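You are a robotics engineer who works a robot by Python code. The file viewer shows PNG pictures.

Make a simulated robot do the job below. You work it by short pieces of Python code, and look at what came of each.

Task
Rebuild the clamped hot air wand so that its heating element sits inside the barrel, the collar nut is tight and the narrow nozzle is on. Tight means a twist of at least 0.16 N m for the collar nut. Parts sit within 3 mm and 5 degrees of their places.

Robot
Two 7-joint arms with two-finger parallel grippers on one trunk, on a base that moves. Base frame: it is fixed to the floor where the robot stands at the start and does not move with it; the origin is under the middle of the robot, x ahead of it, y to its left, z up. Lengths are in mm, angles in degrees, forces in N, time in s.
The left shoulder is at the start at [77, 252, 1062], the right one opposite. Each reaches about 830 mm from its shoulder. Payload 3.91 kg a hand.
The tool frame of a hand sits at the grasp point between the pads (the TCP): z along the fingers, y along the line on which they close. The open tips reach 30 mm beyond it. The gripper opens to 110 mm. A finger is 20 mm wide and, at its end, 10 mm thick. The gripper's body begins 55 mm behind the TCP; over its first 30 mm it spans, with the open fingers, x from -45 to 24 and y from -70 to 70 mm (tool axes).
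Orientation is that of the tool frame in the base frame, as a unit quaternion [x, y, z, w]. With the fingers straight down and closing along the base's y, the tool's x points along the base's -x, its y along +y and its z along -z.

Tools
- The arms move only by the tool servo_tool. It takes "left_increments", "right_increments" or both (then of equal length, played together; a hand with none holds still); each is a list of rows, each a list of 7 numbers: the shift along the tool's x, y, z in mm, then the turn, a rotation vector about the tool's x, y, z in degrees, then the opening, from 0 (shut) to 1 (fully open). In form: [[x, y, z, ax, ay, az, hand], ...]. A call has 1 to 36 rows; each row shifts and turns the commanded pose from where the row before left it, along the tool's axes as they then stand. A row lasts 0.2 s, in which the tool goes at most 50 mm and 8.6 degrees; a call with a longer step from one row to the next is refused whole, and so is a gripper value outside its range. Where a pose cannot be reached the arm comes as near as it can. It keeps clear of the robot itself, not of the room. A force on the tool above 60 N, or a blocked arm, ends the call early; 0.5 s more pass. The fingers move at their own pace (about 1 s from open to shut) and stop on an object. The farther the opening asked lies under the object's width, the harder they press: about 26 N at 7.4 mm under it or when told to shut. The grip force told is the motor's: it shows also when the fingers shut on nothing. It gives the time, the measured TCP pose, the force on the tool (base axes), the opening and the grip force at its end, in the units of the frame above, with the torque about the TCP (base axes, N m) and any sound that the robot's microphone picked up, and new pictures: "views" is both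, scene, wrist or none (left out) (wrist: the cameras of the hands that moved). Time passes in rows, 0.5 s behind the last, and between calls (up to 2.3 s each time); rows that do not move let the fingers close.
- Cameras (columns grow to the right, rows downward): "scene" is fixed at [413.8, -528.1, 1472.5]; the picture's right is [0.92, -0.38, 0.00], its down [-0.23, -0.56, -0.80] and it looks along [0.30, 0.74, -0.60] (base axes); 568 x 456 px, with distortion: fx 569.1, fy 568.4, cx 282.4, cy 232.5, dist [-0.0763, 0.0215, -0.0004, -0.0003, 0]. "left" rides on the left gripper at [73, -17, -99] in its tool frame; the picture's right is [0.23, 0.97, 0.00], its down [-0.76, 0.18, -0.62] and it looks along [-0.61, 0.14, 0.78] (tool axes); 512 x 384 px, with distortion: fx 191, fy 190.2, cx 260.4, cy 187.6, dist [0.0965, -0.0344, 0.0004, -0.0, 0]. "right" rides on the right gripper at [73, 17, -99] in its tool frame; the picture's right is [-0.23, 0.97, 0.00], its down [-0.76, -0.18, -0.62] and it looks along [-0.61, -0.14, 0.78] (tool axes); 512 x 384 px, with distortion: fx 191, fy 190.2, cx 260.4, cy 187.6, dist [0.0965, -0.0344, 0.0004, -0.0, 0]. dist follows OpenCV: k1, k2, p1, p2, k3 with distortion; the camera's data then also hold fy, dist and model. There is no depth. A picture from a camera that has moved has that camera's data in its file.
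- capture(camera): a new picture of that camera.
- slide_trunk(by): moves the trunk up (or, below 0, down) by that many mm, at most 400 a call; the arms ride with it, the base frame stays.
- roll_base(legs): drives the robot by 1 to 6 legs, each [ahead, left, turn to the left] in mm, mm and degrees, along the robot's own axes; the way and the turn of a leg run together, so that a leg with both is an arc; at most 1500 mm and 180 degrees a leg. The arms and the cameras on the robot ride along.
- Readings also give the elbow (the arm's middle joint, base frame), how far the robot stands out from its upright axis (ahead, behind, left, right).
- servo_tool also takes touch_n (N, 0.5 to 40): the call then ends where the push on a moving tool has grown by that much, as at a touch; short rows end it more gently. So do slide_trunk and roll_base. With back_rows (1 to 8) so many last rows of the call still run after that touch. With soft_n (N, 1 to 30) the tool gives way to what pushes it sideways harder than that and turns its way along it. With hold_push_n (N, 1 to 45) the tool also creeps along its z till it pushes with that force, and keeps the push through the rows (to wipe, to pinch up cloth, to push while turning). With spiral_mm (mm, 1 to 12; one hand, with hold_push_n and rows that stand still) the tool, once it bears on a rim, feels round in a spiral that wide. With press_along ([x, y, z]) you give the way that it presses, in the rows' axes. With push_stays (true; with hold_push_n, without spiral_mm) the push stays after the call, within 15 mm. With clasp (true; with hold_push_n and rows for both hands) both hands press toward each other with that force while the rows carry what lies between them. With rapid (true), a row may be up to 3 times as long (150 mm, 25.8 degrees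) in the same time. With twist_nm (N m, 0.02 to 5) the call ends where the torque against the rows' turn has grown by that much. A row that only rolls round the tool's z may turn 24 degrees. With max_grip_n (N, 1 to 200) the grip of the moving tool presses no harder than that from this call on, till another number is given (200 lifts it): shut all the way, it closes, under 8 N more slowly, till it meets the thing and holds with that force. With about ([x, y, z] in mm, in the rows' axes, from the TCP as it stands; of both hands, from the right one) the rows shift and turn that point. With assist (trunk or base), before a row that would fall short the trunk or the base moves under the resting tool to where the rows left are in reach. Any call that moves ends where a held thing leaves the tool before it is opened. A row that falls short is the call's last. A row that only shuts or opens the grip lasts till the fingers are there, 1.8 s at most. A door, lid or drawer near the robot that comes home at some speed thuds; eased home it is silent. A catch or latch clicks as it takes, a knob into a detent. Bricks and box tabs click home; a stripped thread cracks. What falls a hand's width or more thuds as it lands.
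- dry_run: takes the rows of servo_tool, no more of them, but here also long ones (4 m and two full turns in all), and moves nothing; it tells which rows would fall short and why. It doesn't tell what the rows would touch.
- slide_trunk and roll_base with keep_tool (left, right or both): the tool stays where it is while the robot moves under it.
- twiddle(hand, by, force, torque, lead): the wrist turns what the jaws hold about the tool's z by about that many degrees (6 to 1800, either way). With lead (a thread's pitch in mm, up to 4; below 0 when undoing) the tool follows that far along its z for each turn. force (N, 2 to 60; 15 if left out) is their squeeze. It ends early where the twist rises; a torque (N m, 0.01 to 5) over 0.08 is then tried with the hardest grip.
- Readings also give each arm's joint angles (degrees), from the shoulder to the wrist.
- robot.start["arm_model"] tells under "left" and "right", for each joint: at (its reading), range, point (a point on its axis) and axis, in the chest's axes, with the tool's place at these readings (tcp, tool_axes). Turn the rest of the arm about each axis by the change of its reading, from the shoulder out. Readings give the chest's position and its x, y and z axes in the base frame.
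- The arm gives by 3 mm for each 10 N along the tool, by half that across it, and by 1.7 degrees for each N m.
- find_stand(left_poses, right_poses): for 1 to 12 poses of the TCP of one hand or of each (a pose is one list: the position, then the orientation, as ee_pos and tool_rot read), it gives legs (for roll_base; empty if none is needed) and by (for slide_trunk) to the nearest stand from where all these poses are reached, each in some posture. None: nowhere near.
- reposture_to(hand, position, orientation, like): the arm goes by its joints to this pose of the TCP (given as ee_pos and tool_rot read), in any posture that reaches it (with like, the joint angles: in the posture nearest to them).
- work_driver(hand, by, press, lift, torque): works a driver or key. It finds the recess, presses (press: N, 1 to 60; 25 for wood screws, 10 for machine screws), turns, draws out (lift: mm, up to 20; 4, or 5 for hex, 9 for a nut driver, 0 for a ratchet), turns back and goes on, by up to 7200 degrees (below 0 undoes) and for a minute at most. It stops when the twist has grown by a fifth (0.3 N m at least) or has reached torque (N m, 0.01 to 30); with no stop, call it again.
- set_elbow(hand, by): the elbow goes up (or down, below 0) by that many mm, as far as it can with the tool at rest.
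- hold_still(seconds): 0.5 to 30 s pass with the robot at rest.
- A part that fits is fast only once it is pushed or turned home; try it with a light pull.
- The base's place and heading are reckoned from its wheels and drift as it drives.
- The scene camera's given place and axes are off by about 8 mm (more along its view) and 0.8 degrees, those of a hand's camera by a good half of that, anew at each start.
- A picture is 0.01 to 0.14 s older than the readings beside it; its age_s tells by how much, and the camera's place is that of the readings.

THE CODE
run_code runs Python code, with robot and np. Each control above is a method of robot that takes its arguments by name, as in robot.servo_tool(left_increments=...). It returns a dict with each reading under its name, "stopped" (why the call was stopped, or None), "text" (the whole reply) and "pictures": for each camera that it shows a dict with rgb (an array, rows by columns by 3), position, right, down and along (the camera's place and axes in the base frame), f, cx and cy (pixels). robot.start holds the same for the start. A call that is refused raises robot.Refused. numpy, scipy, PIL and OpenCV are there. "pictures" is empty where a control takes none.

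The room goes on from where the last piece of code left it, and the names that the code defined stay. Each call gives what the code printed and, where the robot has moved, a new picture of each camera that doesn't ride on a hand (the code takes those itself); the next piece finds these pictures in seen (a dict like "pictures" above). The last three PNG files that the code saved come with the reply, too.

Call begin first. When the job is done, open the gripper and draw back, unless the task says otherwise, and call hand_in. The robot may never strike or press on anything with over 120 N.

Request:
begin()

```text
The code runs in /workdir/runs/start0.
clock: 0.0
left_ee_pos: [448.4, 217.4, 1098.5]
left_tool_rot: [-0.001, 1.0, 0.0, 0.0]
left_contact_force: [0.5, 0.2, -0.5]
left_wrist_torque: [-0.05, 0.04, -0.01]
left_opening: 110.0
left_gripper_force: 0.0
left_joint angles: [139.3, 43.6, -71.3, 105.1, 111.8, -115.2, 68.6]
left_elbow: [323.3, 462.0, 1150.1]
right_ee_pos: [344.5, -121.7, 1023.4]
right_tool_rot: [0.0, 1.0, 0.0, 0.0]
right_contact_force: [0.3, -0.5, 0.3]
right_wrist_torque: [0.0, 0.01, -0.01]
right_opening: 109.9
right_gripper_force: 0.1
right_joint angles: [121.4, 29.7, -57.5, 128.3, -69.4, 115.2, -77.0]
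right_elbow: [376.8, -393.0, 1072.4]
trunk travel left (down, up): [-325.0, 189.0]
robot x, y, heading: [0.3, -1.1, 0.1]
stands out: [497.0, 311.0, 535.0, 469.0]
chest position: [59.8, 0.9, 1073.5]
chest axes: [[0.8457, 0.0, -0.5337], [0.0, 1.0, 0.0], [0.5337, 0.0, 0.8457]]
at 0 s; pictures: scene
```

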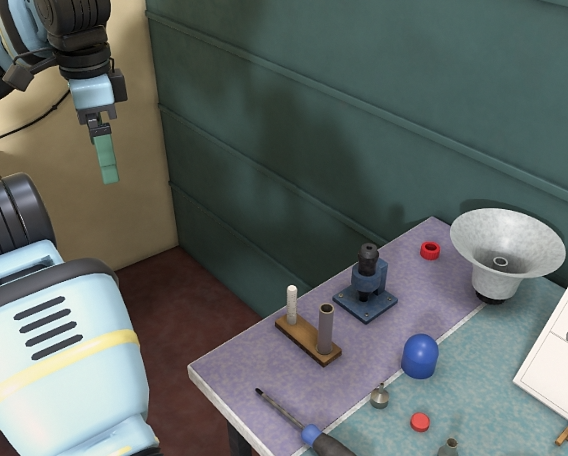

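```python
from PIL import Image
import cv2
print(robot.start.keys())
print({k:v for k,v in robot.start.items() if k not in('pictures','text')})
def save(p,name,s=2,crop=None):
    a=p['rgb']
    if crop: a=a[crop[1]:crop[3],crop[0]:crop[2]]
    Image.fromarray(a).resize((int(a.shape[1]*s),int(a.shape[0]*s)),Image.LANCZOS).save(name)
P={}
for c in ['scene','left','right']:
    r=robot.capture(camera=c)
    print(r.keys())
    P[c]=r['pictures'][c]
    print({k:v for k,v in P[c].items() if k!='rgb'})
save(P['scene'],'s.png',3,(170,190,568,456))
save(P['left'],'l.png',2)
save(P['right'],'r.png',2)
```

```text
dict_keys(['stopped', 'text', 'clock', 'left_ee_pos', 'left_tool_rot', 'left_contact_force', 'left_wrist_torque', 'left_opening', 'left_gripper_force', 'left_joint angles', 'left_elbow', 'right_ee_pos', 'right_tool_rot', 'right_contact_force', 'right_wrist_torque', 'right_opening', 'right_gripper_force', 'right_joint angles', 'right_elbow', 'trunk travel left (down, up)', 'robot x, y, heading', 'stands out', 'chest position', 'chest axes', 'pictures', 'arm_model'])
{'stopped': None, 'clock': 0.0, 'left_ee_pos': [448.4, 217.4, 1098.5], 'left_tool_rot': [-0.001, 1.0, 0.0, 0.0], 'left_contact_force': [0.5, 0.2, -0.5], 'left_wrist_torque': [-0.05, 0.04, -0.01], 'left_opening': 110.0, 'left_gripper_force': 0.0, 'left_joint angles': [139.3, 43.6, -71.3, 105.1, 111.8, -115.2, 68.6], 'left_elbow': [323.3, 462.0, 1150.1], 'right_ee_pos': [344.5, -121.7, 1023.4], 'right_tool_rot': [0.0, 1.0, 0.0, 0.0], 'right_contact_force': [0.3, -0.5, 0.3], 'right_wrist_torque': [0.0, 0.01, -0.01], 'right_opening': 109.9, 'right_gripper_force': 0.1, 'right_joint angles': [121.4, 29.7, -57.5, 128.3, -69.4, 115.2, -77.0], 'right_elbow': [376.8, -393.0, 1072.4], 'trunk travel left (down, up)': [-325.0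, 189.0], 'robot x, y, heading': [0.3, -1.1, 0.1], 'stands out': [497.0, 311.0, 535.0, 469.0], 'chest position': [59.8, 0.9, 1073.5], 'chest axes': [[0.8457, 0.0, -0.5337], [0.0, 1.0, 0.0], [0.5337, 0.0, 0.8457]], 'arm_model': {'left': {'at': [139.34, 43.58, -71.3, 105.06, 111.76, -115.17, 68.63], 'range': [[-66.0, 170.0], [-23.0, 147.0], [-147.0, 147.0], [2.0, 144.0], [-164.0, 164.0], [-115.0, 115.0], [-172.0, 172.0]], 'point': [[20.0, 182.0, 0.0], [20.0, 252.0, 0.0], [67.1, 320.8, 54.9], [182.6, 460.8, 204.0], [202.9, 392.7, 278.2], [214.0, 216.9, 390.5], [243.4, 216.8, 343.9]], 'axis': [[0.0, -1.0, 0.0], [-0.7586, 0.0, 0.6516], [-0.472, -0.6894, -0.5495], [0.8625, -0.2322, -0.4495], [-0.0534, 0.8418, -0.5372], [-0.7871, -0.3665, -0.4961], [-0.5335, 0.0007, 0.8458]], 'slides': [False, False, False, False, False, False, False], 'tcp': [315.4, 216.7, 229.8], 'tool_axes': [[-0.8458, -0.0023, -0.5335], [-0.0016, 1.0, -0.0019], [0.5335, -0.0007, -0.8458]]}, 'right': {'at': [121.37, 29.68, -57.51, 128.31, -69.44, 115.16, -76.98], 'range': [[-66.0, 170.0], [-23.0, 147.0], [-147.0, 147.0], [2.0, 144.0], [-164.0, 164.0], [-115.0, 115.0], [-172.0, 172.0]], 'point': [[20.0, -182.0, 0.0], [20.0, -252.0, 0.0], [94.1, -301.4, 45.2], [269.2, -394.8, 170.8], [248.8, -306.2, 218.6], [165.4, -121.9, 270.9], [194.8, -121.9, 224.4]], 'axis': [[0.0, -1.0, 0.0], [0.5206, 0.0, -0.8538], [0.7418, -0.4952, 0.4522], [-0.6662, -0.4667, 0.5817], [-0.3993, 0.882, 0.2502], [-0.8237, -0.2253, -0.5204], [0.5342, -0.0004, -0.8453]], 'slides': [False, False, False, False, False, False, False], 'tcp': [266.9, -122.0, 110.3], 'tool_axes': [[-0.8453, 0.0, -0.5342], [0.0002, 1.0, -0.0003], [0.5342, -0.0004, -0.8453]]}}}
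dict_keys(['stopped', 'text', 'taken', 'pictures'])
{'position': array([ 413.8, -528.1, 1472.5]), 'right': array([ 0.9241, -0.3821,  0.    ]), 'down': array([-0.2301, -0.5566, -0.7983]), 'along': array([ 0.305 ,  0.7377, -0.6023]), 'f': 569.1, 'cx': 282.4, 'cy': 232.5, 'fy': 568.4, 'dist': array([-0.0763,  0.0215, -0.0004, -0.0003,  0.    ]), 'model': 'radial', 'age_s': 0.027}
dict_keys(['stopped', 'text', 'taken', 'pictures'])
{'position': array([ 374.6,  199.4, 1198.6]), 'right': array([-0.2291,  0.9734, -0.0016]), 'down': array([0.7625, 0.1804, 0.6213]), 'along': array([ 0.6051,  0.1411, -0.7835]), 'f': 191.0, 'cx': 260.4, 'cy': 187.6, 'fy': 190.2, 'dist': array([ 0.0965, -0.0344,  0.0004, -0.    ,  0.    ]), 'model': 'radial', 'age_s': 0.028}
dict_keys(['stopped', 'text', 'taken', 'pictures'])
{'position': array([ 270.3, -104.5, 1121.5]), 'right': array([ 2.259e-01,  9.742e-01, -8.000e-04]), 'down': array([ 0.7612, -0.176 ,  0.6242]), 'along': array([ 0.6078, -0.1416, -0.7813]), 'f': 191.0, 'cx': 260.4, 'cy': 187.6, 'fy': 190.2, 'dist': array([ 0.0965, -0.0344,  0.0004, -0.    ,  0.    ]), 'model': 'radial', 'age_s': 0.046}
at 0 s; pictures: s.png, l.png, r.png
```

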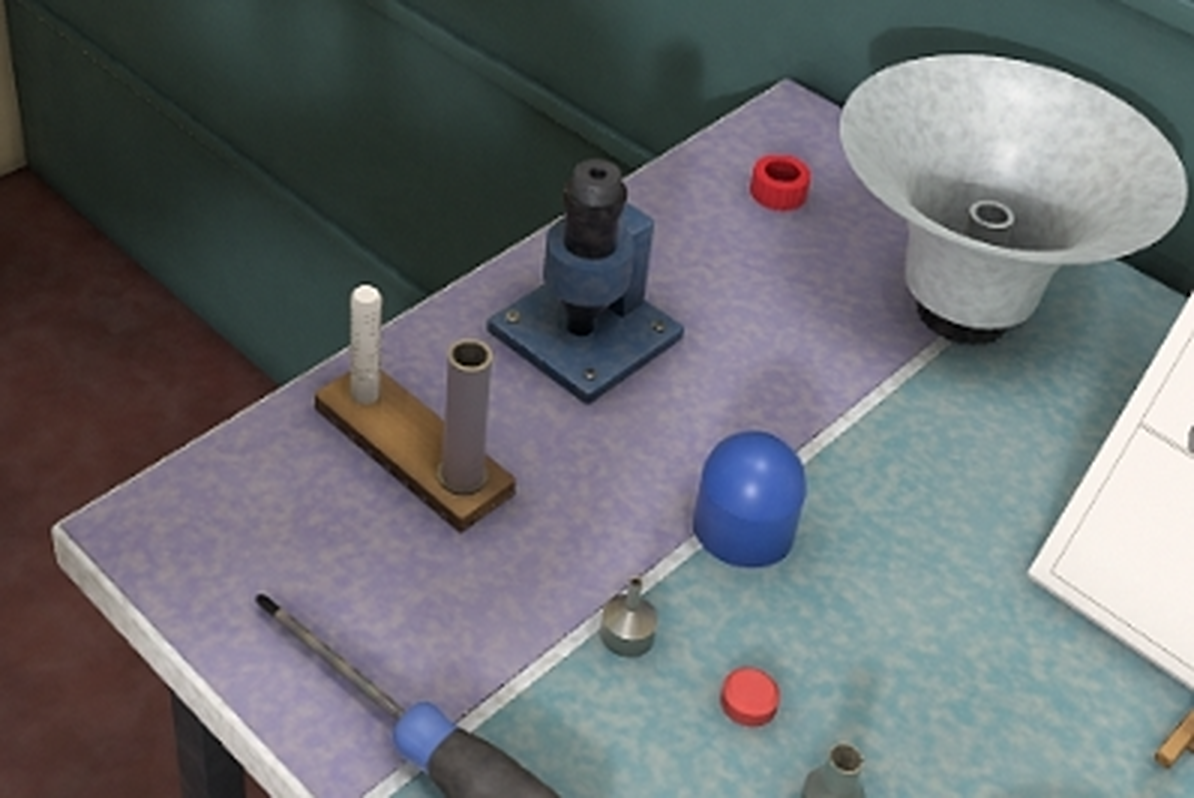

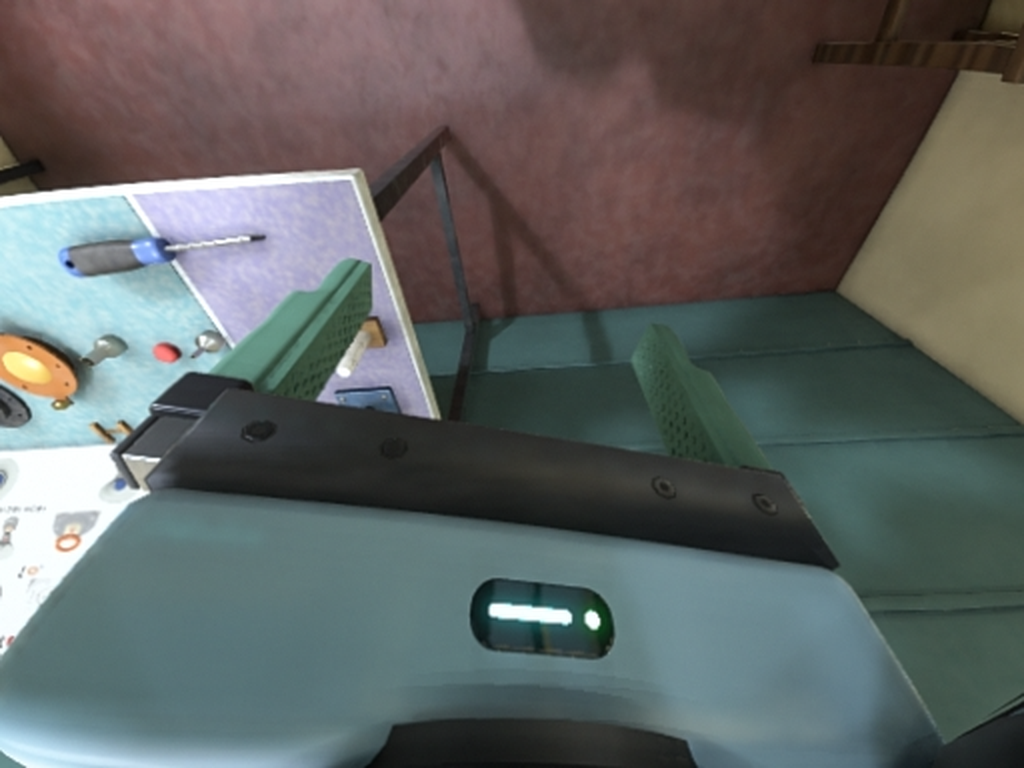

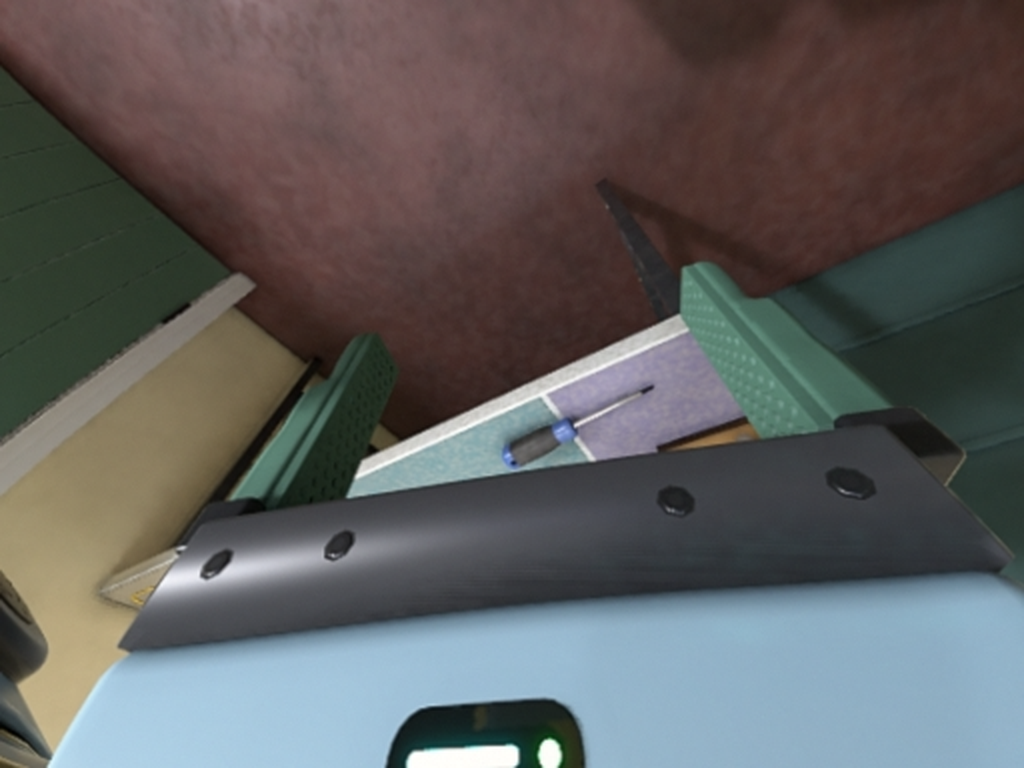

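```python
from scipy.spatial.transform import Rotation as R
def ray(p,u,v):
    K=np.array([[p['f'],0,p['cx']],[0,p['fy'],p['cy']],[0,0,1]])
    n=cv2.undistortPointsIter(np.array([[[u,v]]],float),K,np.array(p['dist'],float),None,None,(cv2.TERM_CRITERIA_COUNT|cv2.TERM_CRITERIA_EPS,100,1e-9))[0,0]
    d=np.array(p['right'])*n[0]+np.array(p['down'])*n[1]+np.array(p['along'])
    return np.array(p['position'],float),d/np.linalg.norm(d)
def proj(p,X):
    X=np.atleast_2d(np.array(X,float))-np.array(p['position'])
    M=np.array([p['right'],p['down'],p['along']])
    c=X@M.T
    K=np.array([[p['f'],0,p['cx']],[0,p['fy'],p['cy']],[0,0,1]])
    return cv2.projectPoints(c,np.zeros(3),np.zeros(3),K,np.array(p['dist'],float))[0][:,0]
def tri(obs):
    A=np.zeros((3,3));b=np.zeros(3);rs=[]
    for p,u,v in obs:
        o,d=ray(p,u,v);M=np.eye(3)-np.outer(d,d);A+=M;b+=M@o;rs.append((o,M))
    X=np.linalg.solve(A,b)
    return X.round(1),[round(float(np.linalg.norm(M@(X-o))),1) for o,M in rs]
def onz(p,u,v,z):
    o,d=ray(p,u,v);return (o+d*(z-o[2])/d[2]).round(1)
S=P['scene'];L=P['left'];Rr=P['right']
def sc(u,v): return (S,170+u/3,190+v/3)
print('corner',tri([sc(55,527),(L,180,85.5)]))
print('tip',tri([sc(262,600),(L,131,119),(Rr,326,194)]))
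print('elem top',tri([sc(366,293),(L,172,185)]))
print('redcap',tri([sc(750,690),(L,83,176)]))
```

```text
corner (array([495.8,  64.9, 771.3]), [4.1, 4.1])
tip (array([578.7, -27.8, 788.2]), [2.8, 2.6, 3.8])
elem top (array([674.8,  71.9, 866. ]), [5.0, 5.0])
redcap (array([ 766.9, -169. ,  785.5]), [5.6, 5.6])
at 0 s; pictures: none, as the robot has not moved
```

```python
for n,(u,v) in dict(corner=(55,527),farcorner=(787,80),front=(300,795),clampL=(490,325),clampF=(588,395),clampR=(683,328),nut=(780,195),elem=(366,400),barrel=(463,480),noz=(629,638),blue=(747,535),horn=(960,325),sheet=(1032,575),noz2=(835,800)).items():
    print(n,onz(*sc(u,v),777))
save(S,'s.png',2)
```

```text
corner [499.2  61.4 777. ]
farcorner [1080.9  253.8  777. ]
front [ 560.3 -130.1  777. ]
clampL [775.3 111.3 777. ]
clampF [800.7  39.1 777. ]
clampR [878.9  65.2 777. ]
nut [1002.6  147.4  777. ]
elem [684.1  83.5 777. ]
barrel [708.7   9.8 777. ]
noz [ 739.4 -112.9  777. ]
blue [828.  -81.1 777. ]
horn [1032.5    3.1  777. ]
sheet [ 947.9 -160.9  777. ]
noz2 [ 780.8 -226.3  777. ]
at 0 s; pictures: s.png
```

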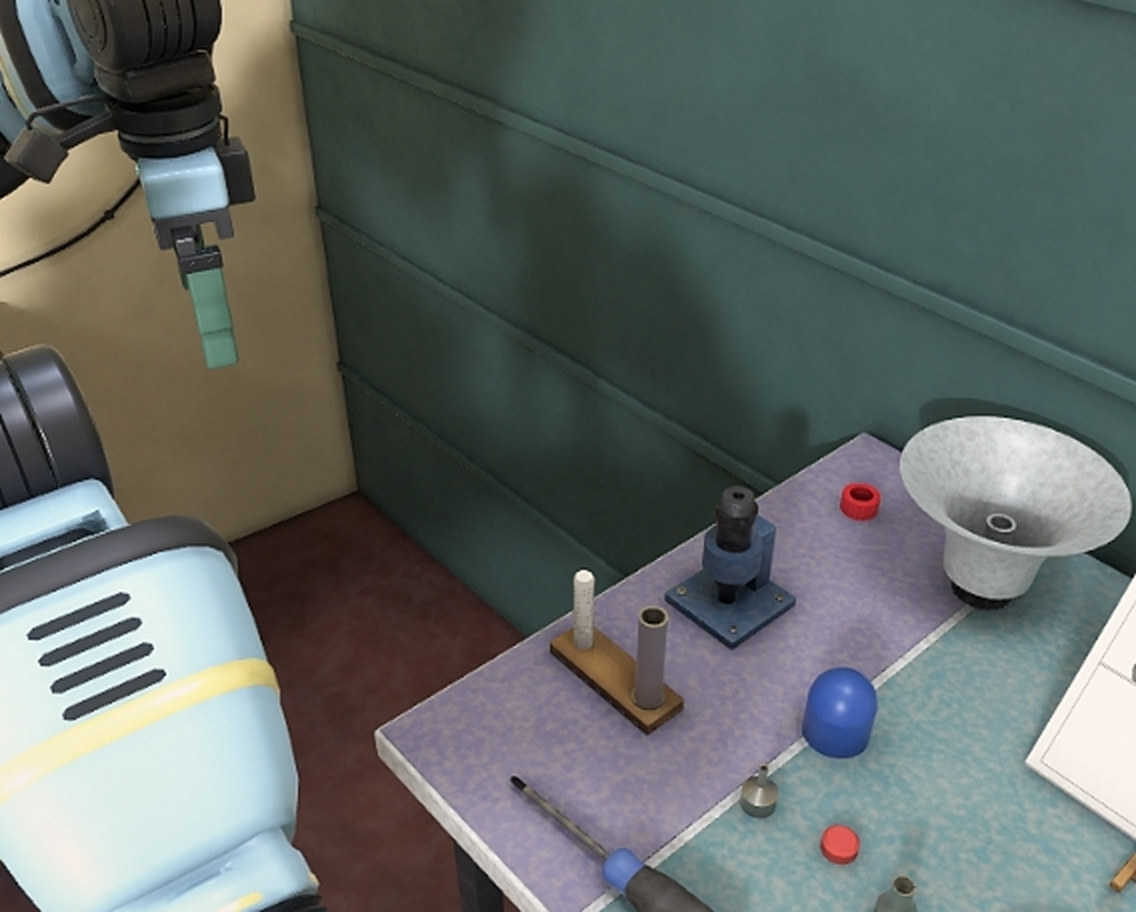

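```python
ST={'r':robot.start}
R0=R.from_quat([0,1,0,0])
def ori(yaw=0,tilt=0,roll=0):
    return R.from_euler('z',yaw,degrees=True)*R.from_euler('y',-tilt,degrees=True)*R0*R.from_euler('z',roll,degrees=True)
def upd(r):
    ST['r']=r;return r
def pose(h):
    r=ST['r'];return np.array(r[h+'_ee_pos'],float),R.from_quat(r[h+'_tool_rot'])
OP={'left':1.0,'right':1.0}
def rows_to(p0,r0,p1,r1,op,step=30,astep=7):
    p1=np.array(p1,float)
    dr=(r0.inv()*r1).as_rotvec()
    n=int(max(1,np.ceil(np.linalg.norm(p1-p0)/step),np.ceil(np.degrees(np.linalg.norm(dr))/astep)))
    rows=[];rc=r0
    for i in range(n):
        d=rc.inv().apply((p1-p0)/n)
        rows.append([*map(float,d),*map(float,np.degrees(dr/n)),float(op)])
        rc=rc*R.from_rotvec(dr/n)
    return rows
def brief(r,h):
    print(h,'pos',r[h+'_ee_pos'],'rot',r[h+'_tool_rot'],'F',r[h+'_contact_force'],'T',r[h+'_wrist_torque'],'open',r[h+'_opening'],'grip',r[h+'_gripper_force'],'stopped:',r['stopped'])
def go(h,p=None,rot=None,op=None,step=30,astep=7,quiet=False,**kw):
    p0,r0=pose(h)
    if p is None:p=p0
    if rot is None:rot=r0
    if op is not None:OP[h]=op
    rows=rows_to(p0,r0,p,rot,OP[h],step,astep)
    for i in range(0,len(rows),36):
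        r=upd(robot.servo_tool(**{h+'_increments':rows[i:i+36]},**kw))
        if r['stopped']:break
    if not quiet or r['stopped']:brief(r,h)
    return r
def dry(h,p,rot):
    p0,r0=pose(h)
    r=robot.dry_run(**{h+'_increments':rows_to(p0,r0,p,rot,OP[h],45,8)})
    print(r['text'])
def cap(c): return robot.capture(camera=c)['pictures'][c]
def savef(p,name,s=2,crop=None):
    a=p['rgb']
    if crop: a=a[crop[1]:crop[3],crop[0]:crop[2]]
    a=a[::-1,::-1]
    Image.fromarray(np.ascontiguousarray(a)).resize((int(a.shape[1]*s),int(a.shape[0]*s)),Image.LANCZOS).save(name)
dry('right',[620,-270,1080],ori(18,25))
```

```text
every row is in reach
at 0 s; pictures: scene
```

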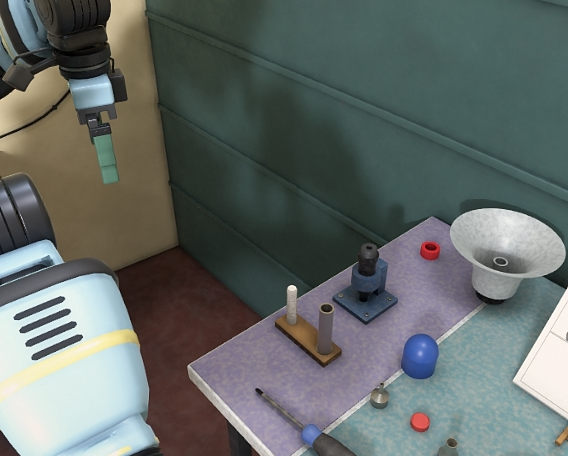

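```python
r=go('right',[620,-270,1080],ori(18,25))
A1=cap('right');savef(A1,'r.png',2.5)
print(r['text'])
```

```text
right pos [620.2, -271.1, 1078.8] rot [-0.155, 0.965, 0.035, 0.211] F [0.7, 0.1, 1.3] T [0.0, 0.02, -0.02] open 109.9 grip 0.0 stopped: None
clock: 2.7
left_ee_pos: [448.4, 217.4, 1098.5]
left_tool_rot: [-0.001, 1.0, 0.0, 0.0]
left_contact_force: [-0.9, -0.4, 0.7]
left_wrist_torque: [-0.02, -0.03, -0.01]
left_opening: 110.0
left_gripper_force: 0.0
left_joint angles: [139.5, 43.4, -71.0, 104.9, 111.9, -115.5, 68.7]
left_elbow: [324.5, 458.9, 1149.0]
right_ee_pos: [620.2, -271.1, 1078.8]
right_tool_rot: [-0.155, 0.965, 0.035, 0.211]
right_contact_force: [0.7, 0.1, 1.3]
right_wrist_torque: [0.0, 0.02, -0.02]
right_opening: 109.9
right_gripper_force: 0.0
right_joint angles: [135.1, 45.5, -75.4, 86.6, -92.1, 91.4, -156.6]
right_elbow: [323.8, -468.2, 1124.7]
right joints allow a turn about the tool's z of: [330.0, -10.0]
trunk travel left (down, up): [-325.0, 189.0]
robot x, y, heading: [0.3, -1.1, 0.1]
stands out: [660.0, 312.0, 535.0, 544.0]
chest position: [60.5, 0.4, 1070.8]
chest axes: [[0.8445, 0.0, -0.5355], [0.0, 1.0, 0.0001], [0.5355, -0.0001, 0.8445]]
at 3 s; pictures: scene, r.png
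```

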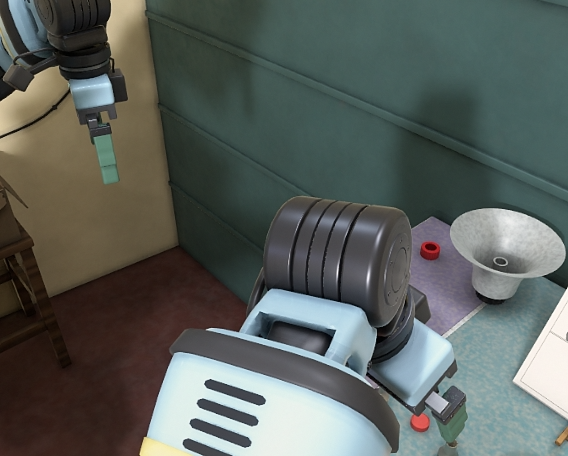

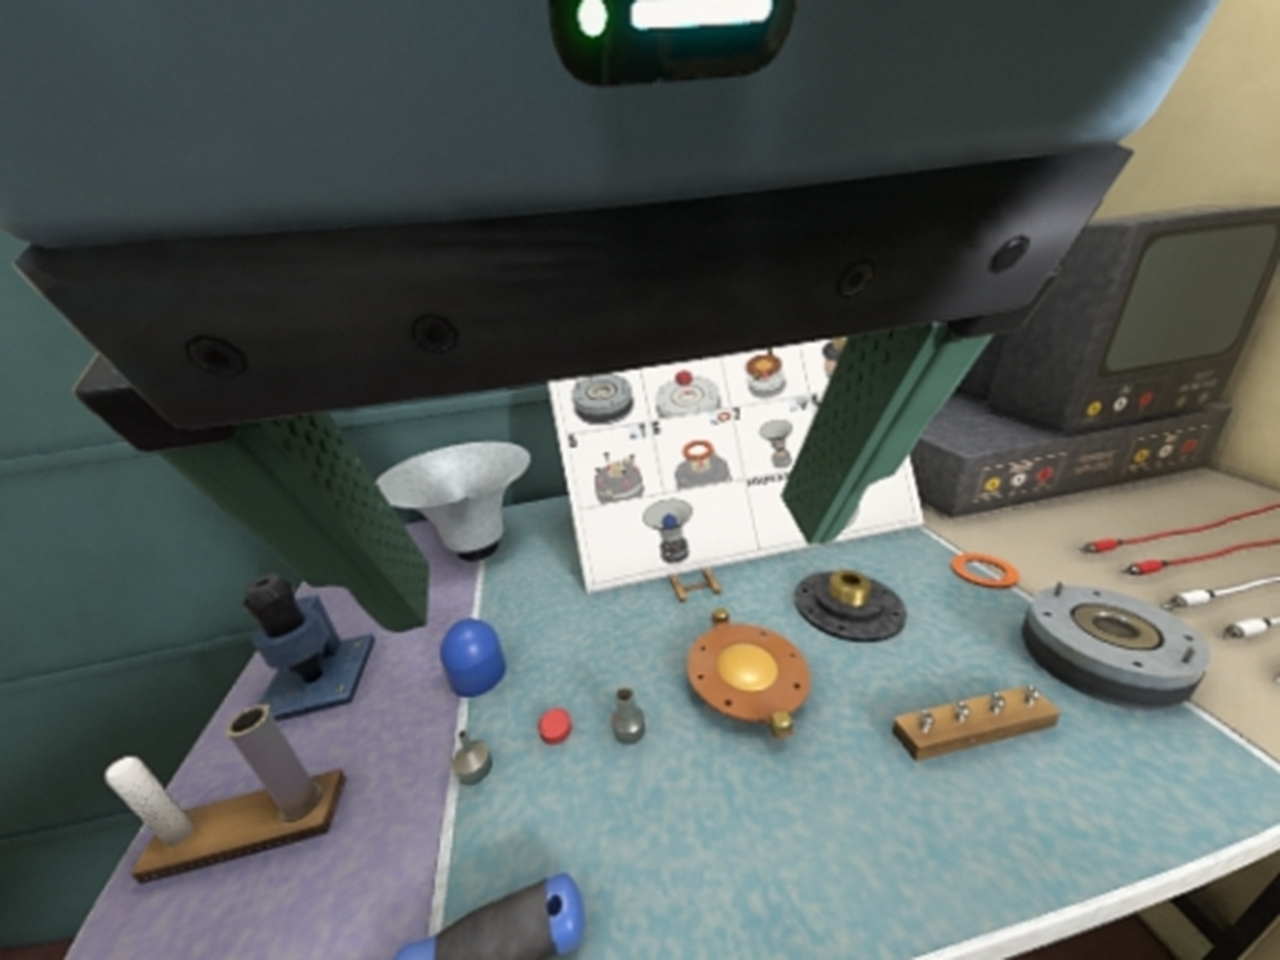

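```python
r=go('right',[380,-330,1030],ori(0,0))
def PQ(p,rot): return [*map(float,p),*map(float,rot.as_quat())]
for yaw in (18,0,-20):
    ps=[PQ(p,ori(yaw)) for p in ([1002,147,790],[1002,147,900],[827,88,900],[827,88,1080],[739,-113,790],[684,83,850],[709,10,850])]
    print(yaw,'L',robot.find_stand(left_poses=ps)['text'])
    print(yaw,'R',robot.find_stand(right_poses=ps)['text'])
print(r['text'])
```

```text
right pos [380.4, -331.0, 1028.5] rot [0.002, 1.0, 0.0, 0.002] F [-0.5, -0.3, -0.1] T [-0.02, -0.01, 0.0] open 109.9 grip 0.1 stopped: None
18 L legs: [[300.0, 300.0, 0.0], [0.0, 0.0, -60.0]]
by: 0.0
18 R legs: [[375.0, 525.0, 0.0], [0.0, 0.0, 15.0]]
by: 0.0
0 L legs: [[300.0, 300.0, 0.0], [0.0, 0.0, -60.0]]
by: 0.0
0 R legs: [[375.0, 525.0, 0.0], [0.0, 0.0, 15.0]]
by: 0.0
-20 L legs: [[300.0, 300.0, 0.0], [0.0, 0.0, -60.0]]
by: 0.0
-20 R legs: [[375.0, 525.0, 0.0], [0.0, 0.0, 15.0]]
by: 0.0
clock: 5.2
left_ee_pos: [450.7, 217.1, 1098.4]
left_tool_rot: [-0.002, 1.0, 0.0, 0.0]
left_contact_force: [0.4, -0.9, 0.0]
left_wrist_torque: [-0.01, -0.01, -0.01]
left_opening: 110.0
left_gripper_force: 0.0
left_joint angles: [139.3, 43.4, -70.8, 104.9, 111.8, -115.6, 68.8]
left_elbow: [324.5, 458.9, 1149.0]
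right_ee_pos: [380.4, -331.0, 1028.5]
right_tool_rot: [0.002, 1.0, 0.0, 0.002]
right_contact_force: [-0.5, -0.3, -0.1]
right_wrist_torque: [-0.02, -0.01, 0.0]
right_opening: 109.9
right_gripper_force: 0.1
right_joint angles: [138.1, 71.2, -76.3, 124.8, -68.7, 109.9, -121.8]
right_elbow: [203.7, -554.7, 1102.2]
right joints allow a turn about the tool's z of: [290.0, -50.0]
trunk travel left (down, up): [-325.0, 189.0]
robot x, y, heading: [0.4, -1.1, 0.1]
stands out: [498.0, 311.0, 535.0, 628.0]
chest position: [60.8, 0.6, 1071.3]
chest axes: [[0.8444, 0.0, -0.5357], [0.0, 1.0, -0.0001], [0.5357, 0.0001, 0.8444]]
at 5 s; pictures: scene
```

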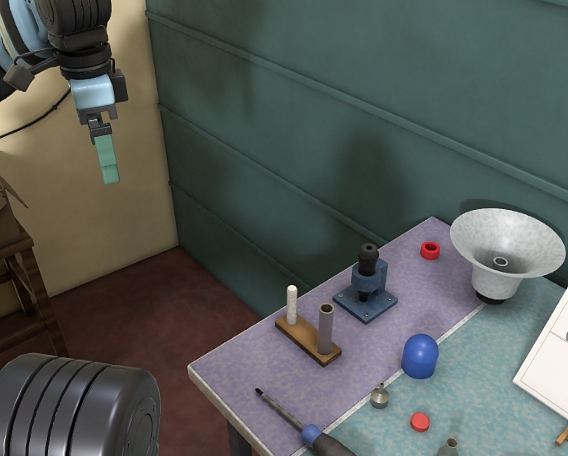

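```python
c18,s18=np.cos(np.radians(18)),np.sin(np.radians(18))
def uv(p): return np.array([p[0]*c18+p[1]*s18,-p[0]*s18+p[1]*c18]).round()
for n,(u,v) in dict(corner=(178,246),wall=(262,320),ywall=(60,294),stool=(66,366)).items():
    p=onz(S,u,v,0);print(n,p,uv(p))
for n,(u,v) in dict(leg=(445/2,128/2),leg2=(475/2,312/2),corner=(835/2,292/2),wall=(480/2,318/2),stool=(815/2,55/2),ywall=(960/2,70/2)).items():
    p=onz(L,u,v,0);print('L',n,p,uv(p))
p=onz(Rr,301,91,0);print(p,uv(p))
L2=cap('left');R2=cap('right');savef(L2,'l.png');savef(R2,'r.png')
```

```text
corner [ 720.9 1355.3    0. ] [1104. 1066.]
wall [893.5 822.8   0. ] [1104.  506.]
ywall [ 230.8 1239.1    0. ] [ 602. 1107.]
stool [216.  869.6   0. ] [474. 760.]
L leg [548.3  37.1   0. ] [ 533. -134.]
L leg2 [1059.4  192.6    0. ] [1067. -144.]
L corner [ 723.4 1335.8    0. ] [1101. 1047.]
L wall [1079.1  213.6    0. ] [1092. -130.]
L stool [220.8 859.2   0. ] [476. 749.]
L ywall [ 165.8 1209.8    0. ] [ 532. 1099.]
[555.3  47.4   0. ] [ 543. -127.]
at 5 s; pictures: l.png, r.png
```

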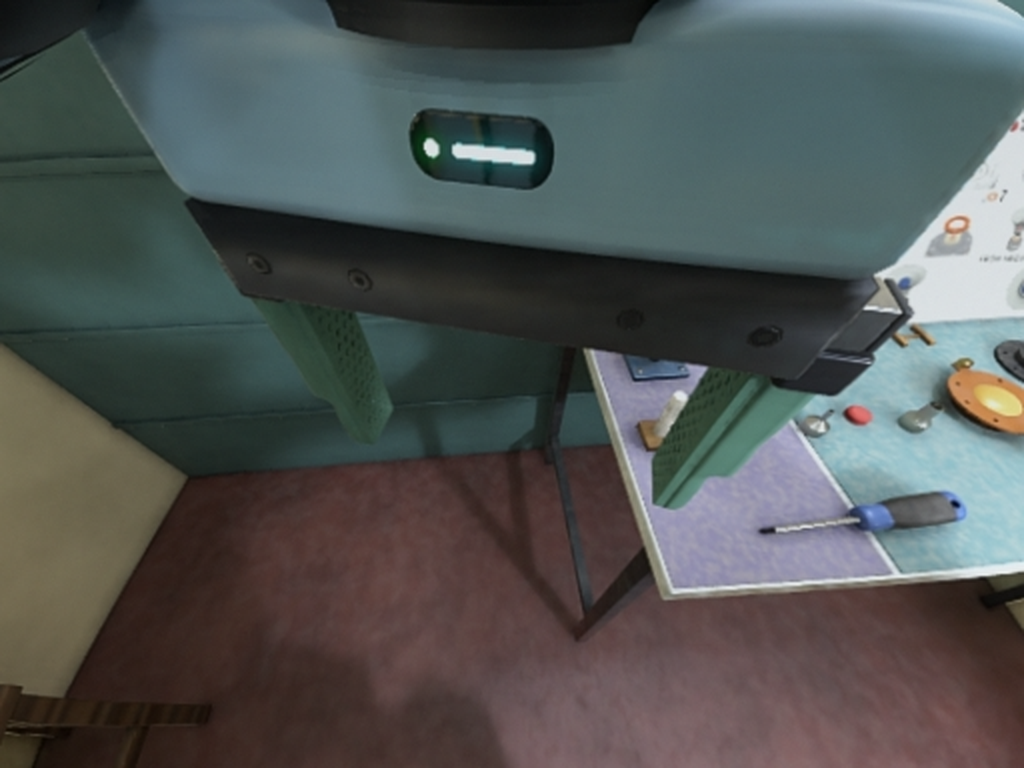

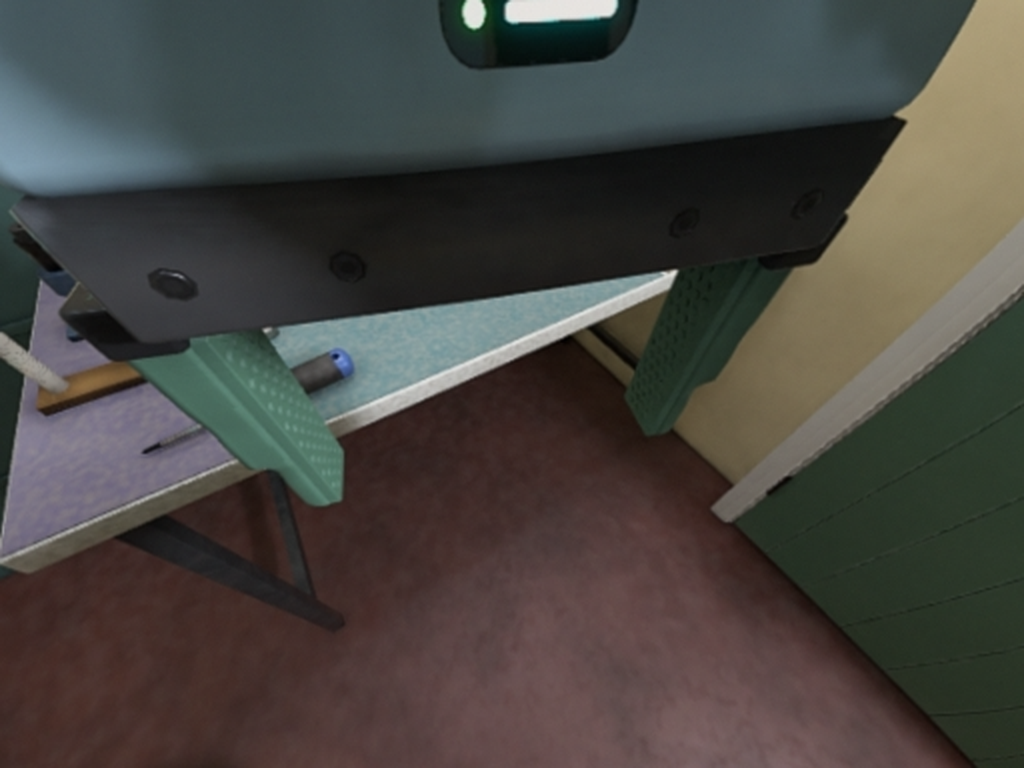

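```python
dry('right',[380,-330,880],ori(20,-28))
r=go('right',[380,-330,880],ori(20,-28))
B=cap('right');savef(B,'r.png')
print(r['text'])
```

```text
every row is in reach
right pos [379.7, -328.3, 882.6] rot [-0.169, 0.955, -0.042, -0.241] F [0.5, 0.2, -0.3] T [-0.01, 0.02, 0.0] open 109.9 grip 0.1 stopped: None
clock: 6.6
left_ee_pos: [449.2, 217.2, 1099.0]
left_tool_rot: [-0.002, 1.0, -0.001, 0.0]
left_contact_force: [0.4, -0.6, 0.6]
left_wrist_torque: [0.0, -0.01, -0.03]
left_opening: 110.0
left_gripper_force: 0.0
left_joint angles: [138.9, 43.6, -71.0, 105.2, 111.5, -115.3, 68.7]
left_elbow: [323.2, 460.7, 1147.2]
right_ee_pos: [379.7, -328.3, 882.6]
right_tool_rot: [-0.169, 0.955, -0.042, -0.241]
right_contact_force: [0.5, 0.2, -0.3]
right_wrist_torque: [-0.01, 0.02, 0.0]
right_opening: 109.9
right_gripper_force: 0.1
right_joint angles: [122.3, 61.6, -92.7, 116.2, -74.3, 110.7, -142.6]
right_elbow: [264.0, -530.1, 1064.3]
right joints allow a turn about the tool's z of: [320.0, -30.0]
trunk travel left (down, up): [-325.0, 189.0]
robot x, y, heading: [0.3, -1.1, 0.1]
stands out: [525.0, 311.0, 535.0, 598.0]
chest position: [59.6, 0.5, 1074.7]
chest axes: [[0.8466, -0.0001, -0.5322], [0.0, 1.0, -0.0001], [0.5322, 0.0, 0.8466]]
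at 7 s; pictures: scene, r.png
```

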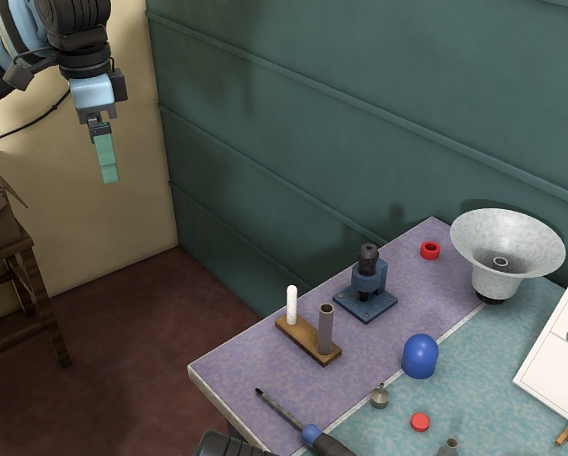

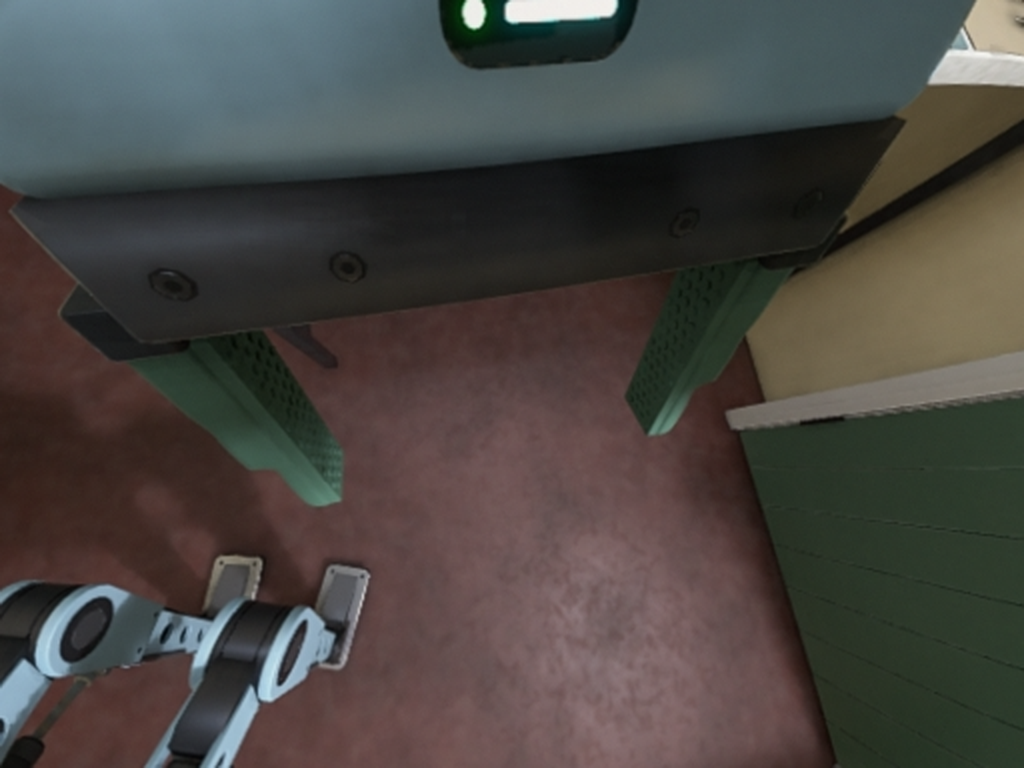

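```python
def fl(u,v,s=2): return (511.5-(u+0.5)/s+0.0,383.5-(v+0.5)/s)
print('toe',onz(B,*fl(345,568),10),onz(B,*fl(238,558),10))
for z in (350,450,550): print('knee',onz(B,*fl(262,602),z),onz(B,*fl(60,583),z))
r=go('right',[360,-260,1080],ori(0,0))
r=upd(robot.roll_base(legs=[[0,0,-27],[60,403,0]]))
print(r['text'])
```

```text
toe [  90.2 -100.2   10. ] [ 89.4 127.5  10. ]
knee [126.2 -73.  350. ] [125.9 187.1 350. ]
knee [ 161.2 -110.4  450. ] [160.9 109.9 450. ]
knee [ 196.1 -147.8  550. ] [195.9  32.6 550. ]
right pos [359.4, -258.5, 1078.6] rot [0.001, 1.0, 0.0, 0.005] F [0.4, 0.6, 0.2] T [0.02, -0.04, -0.03] open 109.9 grip 0.0 stopped: None
clock: 14.2
left_ee_pos: [734.2, 326.9, 1099.0]
left_tool_rot: [0.234, 0.972, 0.0, 0.0]
left_contact_force: [-0.2, -0.2, 0.3]
left_wrist_torque: [-0.02, 0.01, 0.01]
left_opening: 110.0
left_gripper_force: 0.2
left_joint angles: [139.1, 43.5, -70.9, 105.0, 111.6, -115.4, 68.7]
left_elbow: [735.2, 601.8, 1147.1]
right_ee_pos: [437.4, -55.3, 1077.5]
right_tool_rot: [0.236, 0.972, 0.0, 0.005]
right_contact_force: [0.2, 0.6, -0.2]
right_wrist_torque: [0.02, 0.03, 0.02]
right_opening: 109.9
right_gripper_force: 0.1
right_joint angles: [147.9, 59.4, -77.6, 125.3, -58.4, 108.8, -107.2]
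right_elbow: [216.3, -239.3, 1151.5]
trunk travel left (down, up): [-325.0, 189.0]
robot x, y, heading: [236.7, 338.1, -27.2]
stands out: [497.0, 312.0, 535.0, 592.0]
chest position: [289.0, 311.2, 1072.8]
chest axes: [[0.752, -0.3869, -0.5337], [0.4576, 0.8891, 0.0003], [0.4744, -0.2445, 0.8457]]
at 14 s; pictures: scene
```

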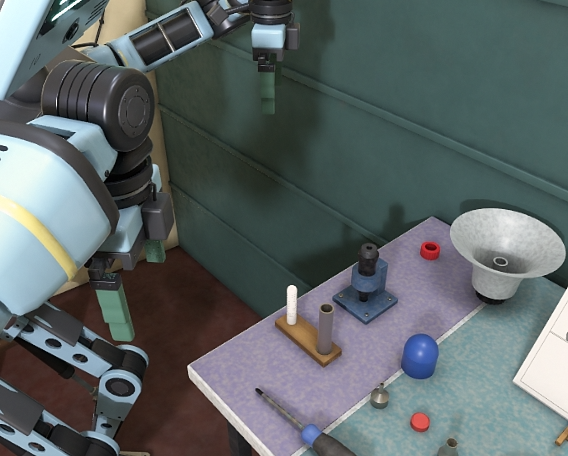

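```python
r=upd(robot.roll_base(legs=[[150,0,0]]))
print(r['text'])
```

```text
clock: 19.9
left_ee_pos: [852.4, 263.5, 1099.7]
left_tool_rot: [0.234, 0.972, 0.0, 0.0]
left_contact_force: [0.0, 0.4, -0.1]
left_wrist_torque: [0.02, -0.05, 0.02]
left_opening: 110.0
left_gripper_force: 0.0
left_joint angles: [139.1, 43.5, -70.9, 105.0, 111.6, -115.4, 68.7]
left_elbow: [852.5, 537.4, 1148.2]
right_ee_pos: [555.7, -117.5, 1078.8]
right_tool_rot: [0.236, 0.972, 0.0, 0.005]
right_contact_force: [0.9, 0.2, -0.1]
right_wrist_torque: [0.01, -0.02, 0.0]
right_opening: 109.9
right_gripper_force: 0.1
right_joint angles: [147.9, 59.4, -77.6, 125.3, -58.4, 108.8, -107.2]
right_elbow: [337.1, -303.0, 1152.9]
trunk travel left (down, up): [-325.0, 189.0]
robot x, y, heading: [352.0, 276.9, -27.1]
stands out: [497.0, 312.0, 535.0, 592.0]
chest position: [406.8, 249.2, 1072.0]
chest axes: [[0.752, -0.3868, -0.5338], [0.4574, 0.8893, 0.0], [0.4747, -0.2441, 0.8456]]
stops so far: 1
stopped in leg 1: the robot was blocked (the scanner: something stands in the base's way); the commanded pose is now the measured one
at 20 s; pictures: scene
```

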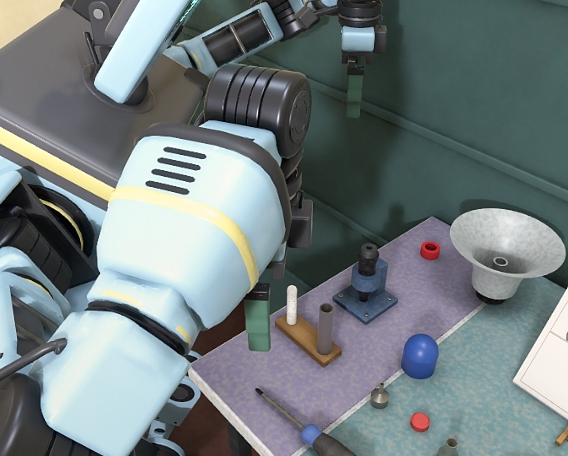

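```python
V={}
def snap(h,name,s=2,file=None):
    p=cap(h);p=dict(p);p['ee']=pose(h);V[name]=p
    savef(p,file or (name+'.png'),s);return p
r=go('left',[820,100,990],ori(-27,0))
snap('left','a1',2.5)
r=go('left',[770,150,930],ori(-27,40))
snap('left','a2',2.5)
print(r['text'])
```

```text
left pos [819.3, 98.8, 986.4] rot [0.234, 0.972, 0.001, 0.0] F [0.7, 0.0, -0.2] T [-0.02, 0.01, 0.02] open 110.0 grip 0.0 stopped: None
left pos [771.6, 149.4, 933.6] rot [0.219, 0.914, -0.083, 0.331] F [-0.7, 0.9, 0.3] T [0.04, -0.02, -0.04] open 110.0 grip 0.2 stopped: None
clock: 23.5
left_ee_pos: [771.6, 149.4, 933.6]
left_tool_rot: [0.219, 0.914, -0.083, 0.331]
left_contact_force: [-0.7, 0.9, 0.3]
left_wrist_torque: [0.04, -0.02, -0.04]
left_opening: 110.0
left_gripper_force: 0.2
left_joint angles: [138.8, 25.7, -102.4, 137.5, 59.6, -90.8, 114.2]
left_elbow: [858.5, 433.2, 1153.5]
right_ee_pos: [555.7, -117.6, 1078.7]
right_tool_rot: [0.236, 0.972, 0.0, 0.004]
right_contact_force: [-0.1, 0.5, -0.2]
right_wrist_torque: [0.0, 0.0, -0.02]
right_opening: 109.9
right_gripper_force: 0.1
right_joint angles: [147.2, 59.7, -78.0, 125.8, -59.0, 108.3, -107.3]
right_elbow: [334.6, -304.0, 1156.6]
left joints allow a turn about the tool's z of: [300.0, -70.0]
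trunk travel left (down, up): [-325.0, 189.0]
robot x, y, heading: [352.0, 276.9, -27.1]
stands out: [456.0, 311.0, 440.0, 592.0]
chest position: [408.0, 249.4, 1078.8]
chest axes: [[0.7546, -0.3881, -0.5292], [0.4574, 0.8893, 0.0], [0.4706, -0.242, 0.8485]]
stops so far: 1
at 24 s; pictures: scene, a1.png, a2.png
```

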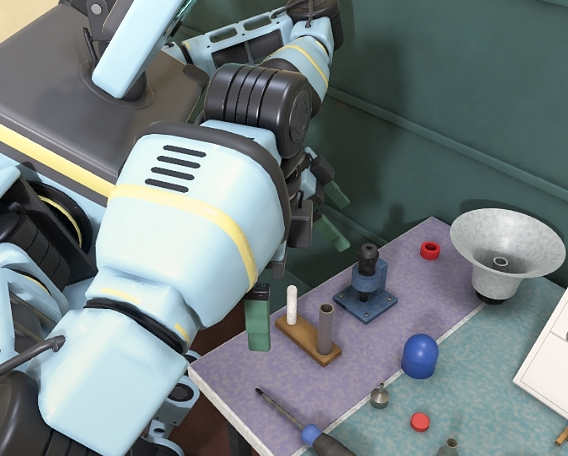

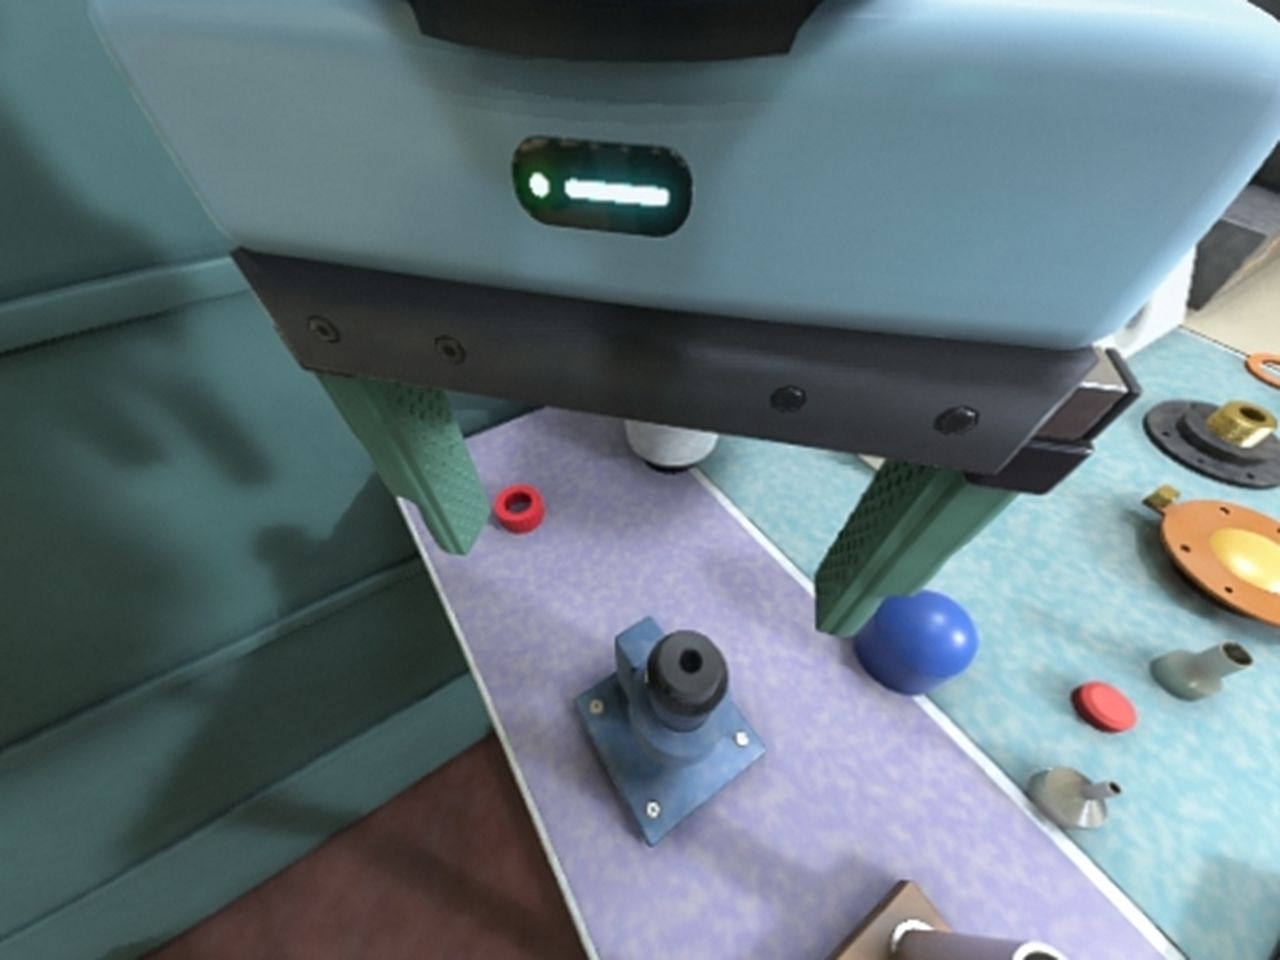

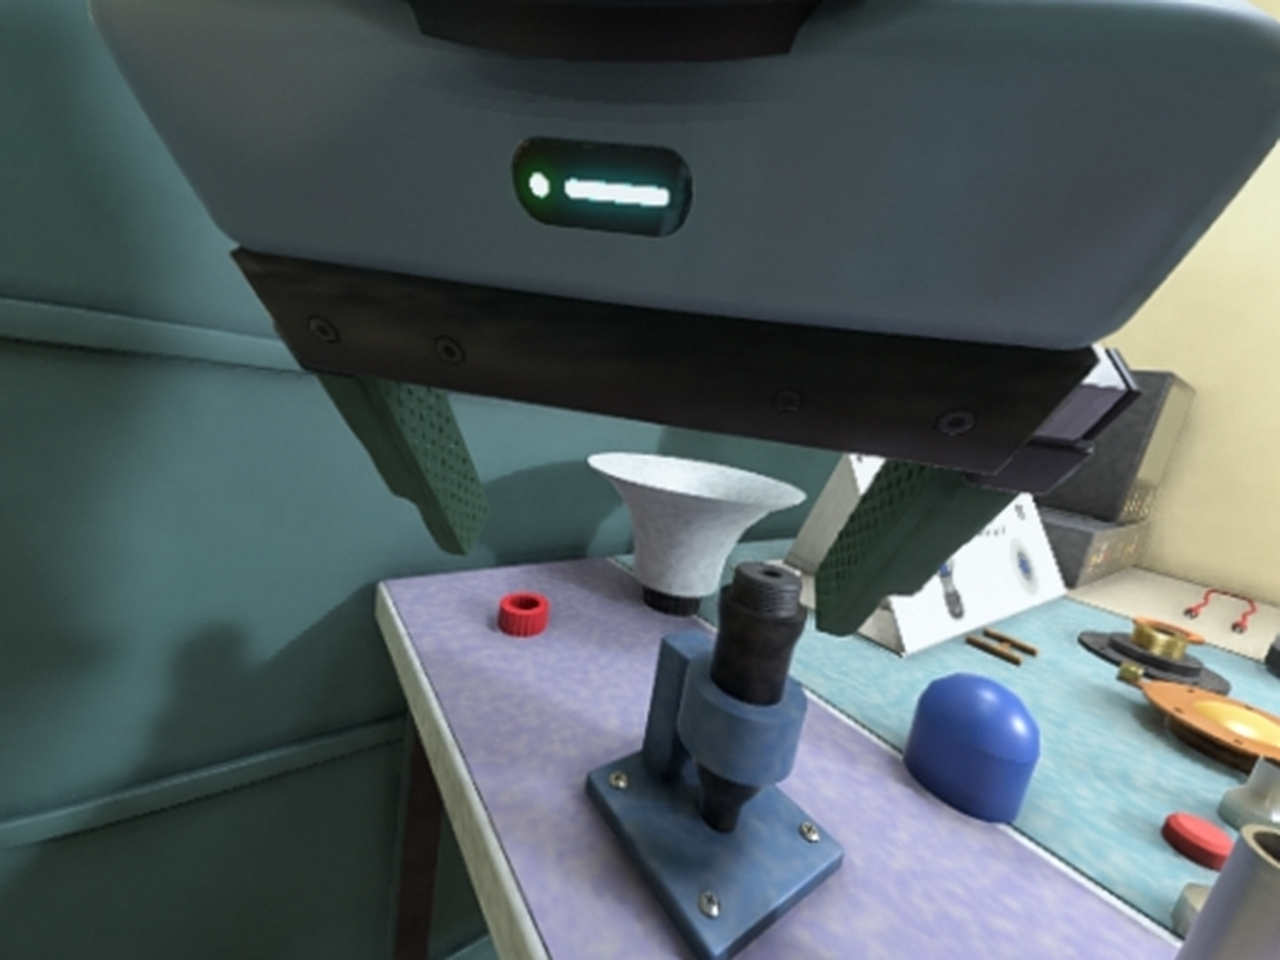

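```python
def goto(h,p,rot=None,op=None,tol=0.35,n=2,**kw):
    if rot is None: rot=pose(h)[1]
    r=go(h,p,rot,op,quiet=True,**kw)
    for i in range(n):
        if r['stopped']:break
        p0,r0=pose(h)
        if np.linalg.norm(p0-np.array(p))<tol and np.degrees((r0.inv()*rot).magnitude())<0.25:break
        r=go(h,p,rot,op,quiet=True,**kw)
    brief(r,h);return r
def still(h,n=2): return upd(robot.servo_tool(**{h+'_increments':[[0,0,0,0,0,0,OP[h]]]*n}))
go('left',[800,110,960],ori(-27,10));still('left');snap('left','a3')
go('left',[825,90,950],ori(-75,0));still('left');snap('left','a4')
go('left',[825,90,950],ori(-117,0));still('left');snap('left','a5')
print(ST['r']['left_joint angles'],ST['r']['left_elbow'])
```

```text
left pos [799.3, 110.3, 959.8] rot [0.232, 0.969, -0.017, 0.084] F [-0.4, 0.6, 0.2] T [0.02, 0.03, 0.01] open 110.0 grip 0.0 stopped: None
left pos [825.2, 91.5, 949.7] rot [0.608, 0.794, 0.003, 0.0] F [-0.3, 0.4, -0.1] T [0.0, -0.01, 0.01] open 110.0 grip 0.0 stopped: None
left pos [825.5, 89.7, 949.2] rot [0.854, 0.52, 0.0, -0.001] F [-0.8, 0.1, 0.5] T [0.0, 0.01, 0.01] open 110.0 grip 0.1 stopped: None
[130.2, 20.0, -88.8, 94.3, 98.3, -93.5, -15.3] [859.5, 395.7, 1114.2]
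at 31 s; pictures: scene, a3.png, a4.png, a5.png
```

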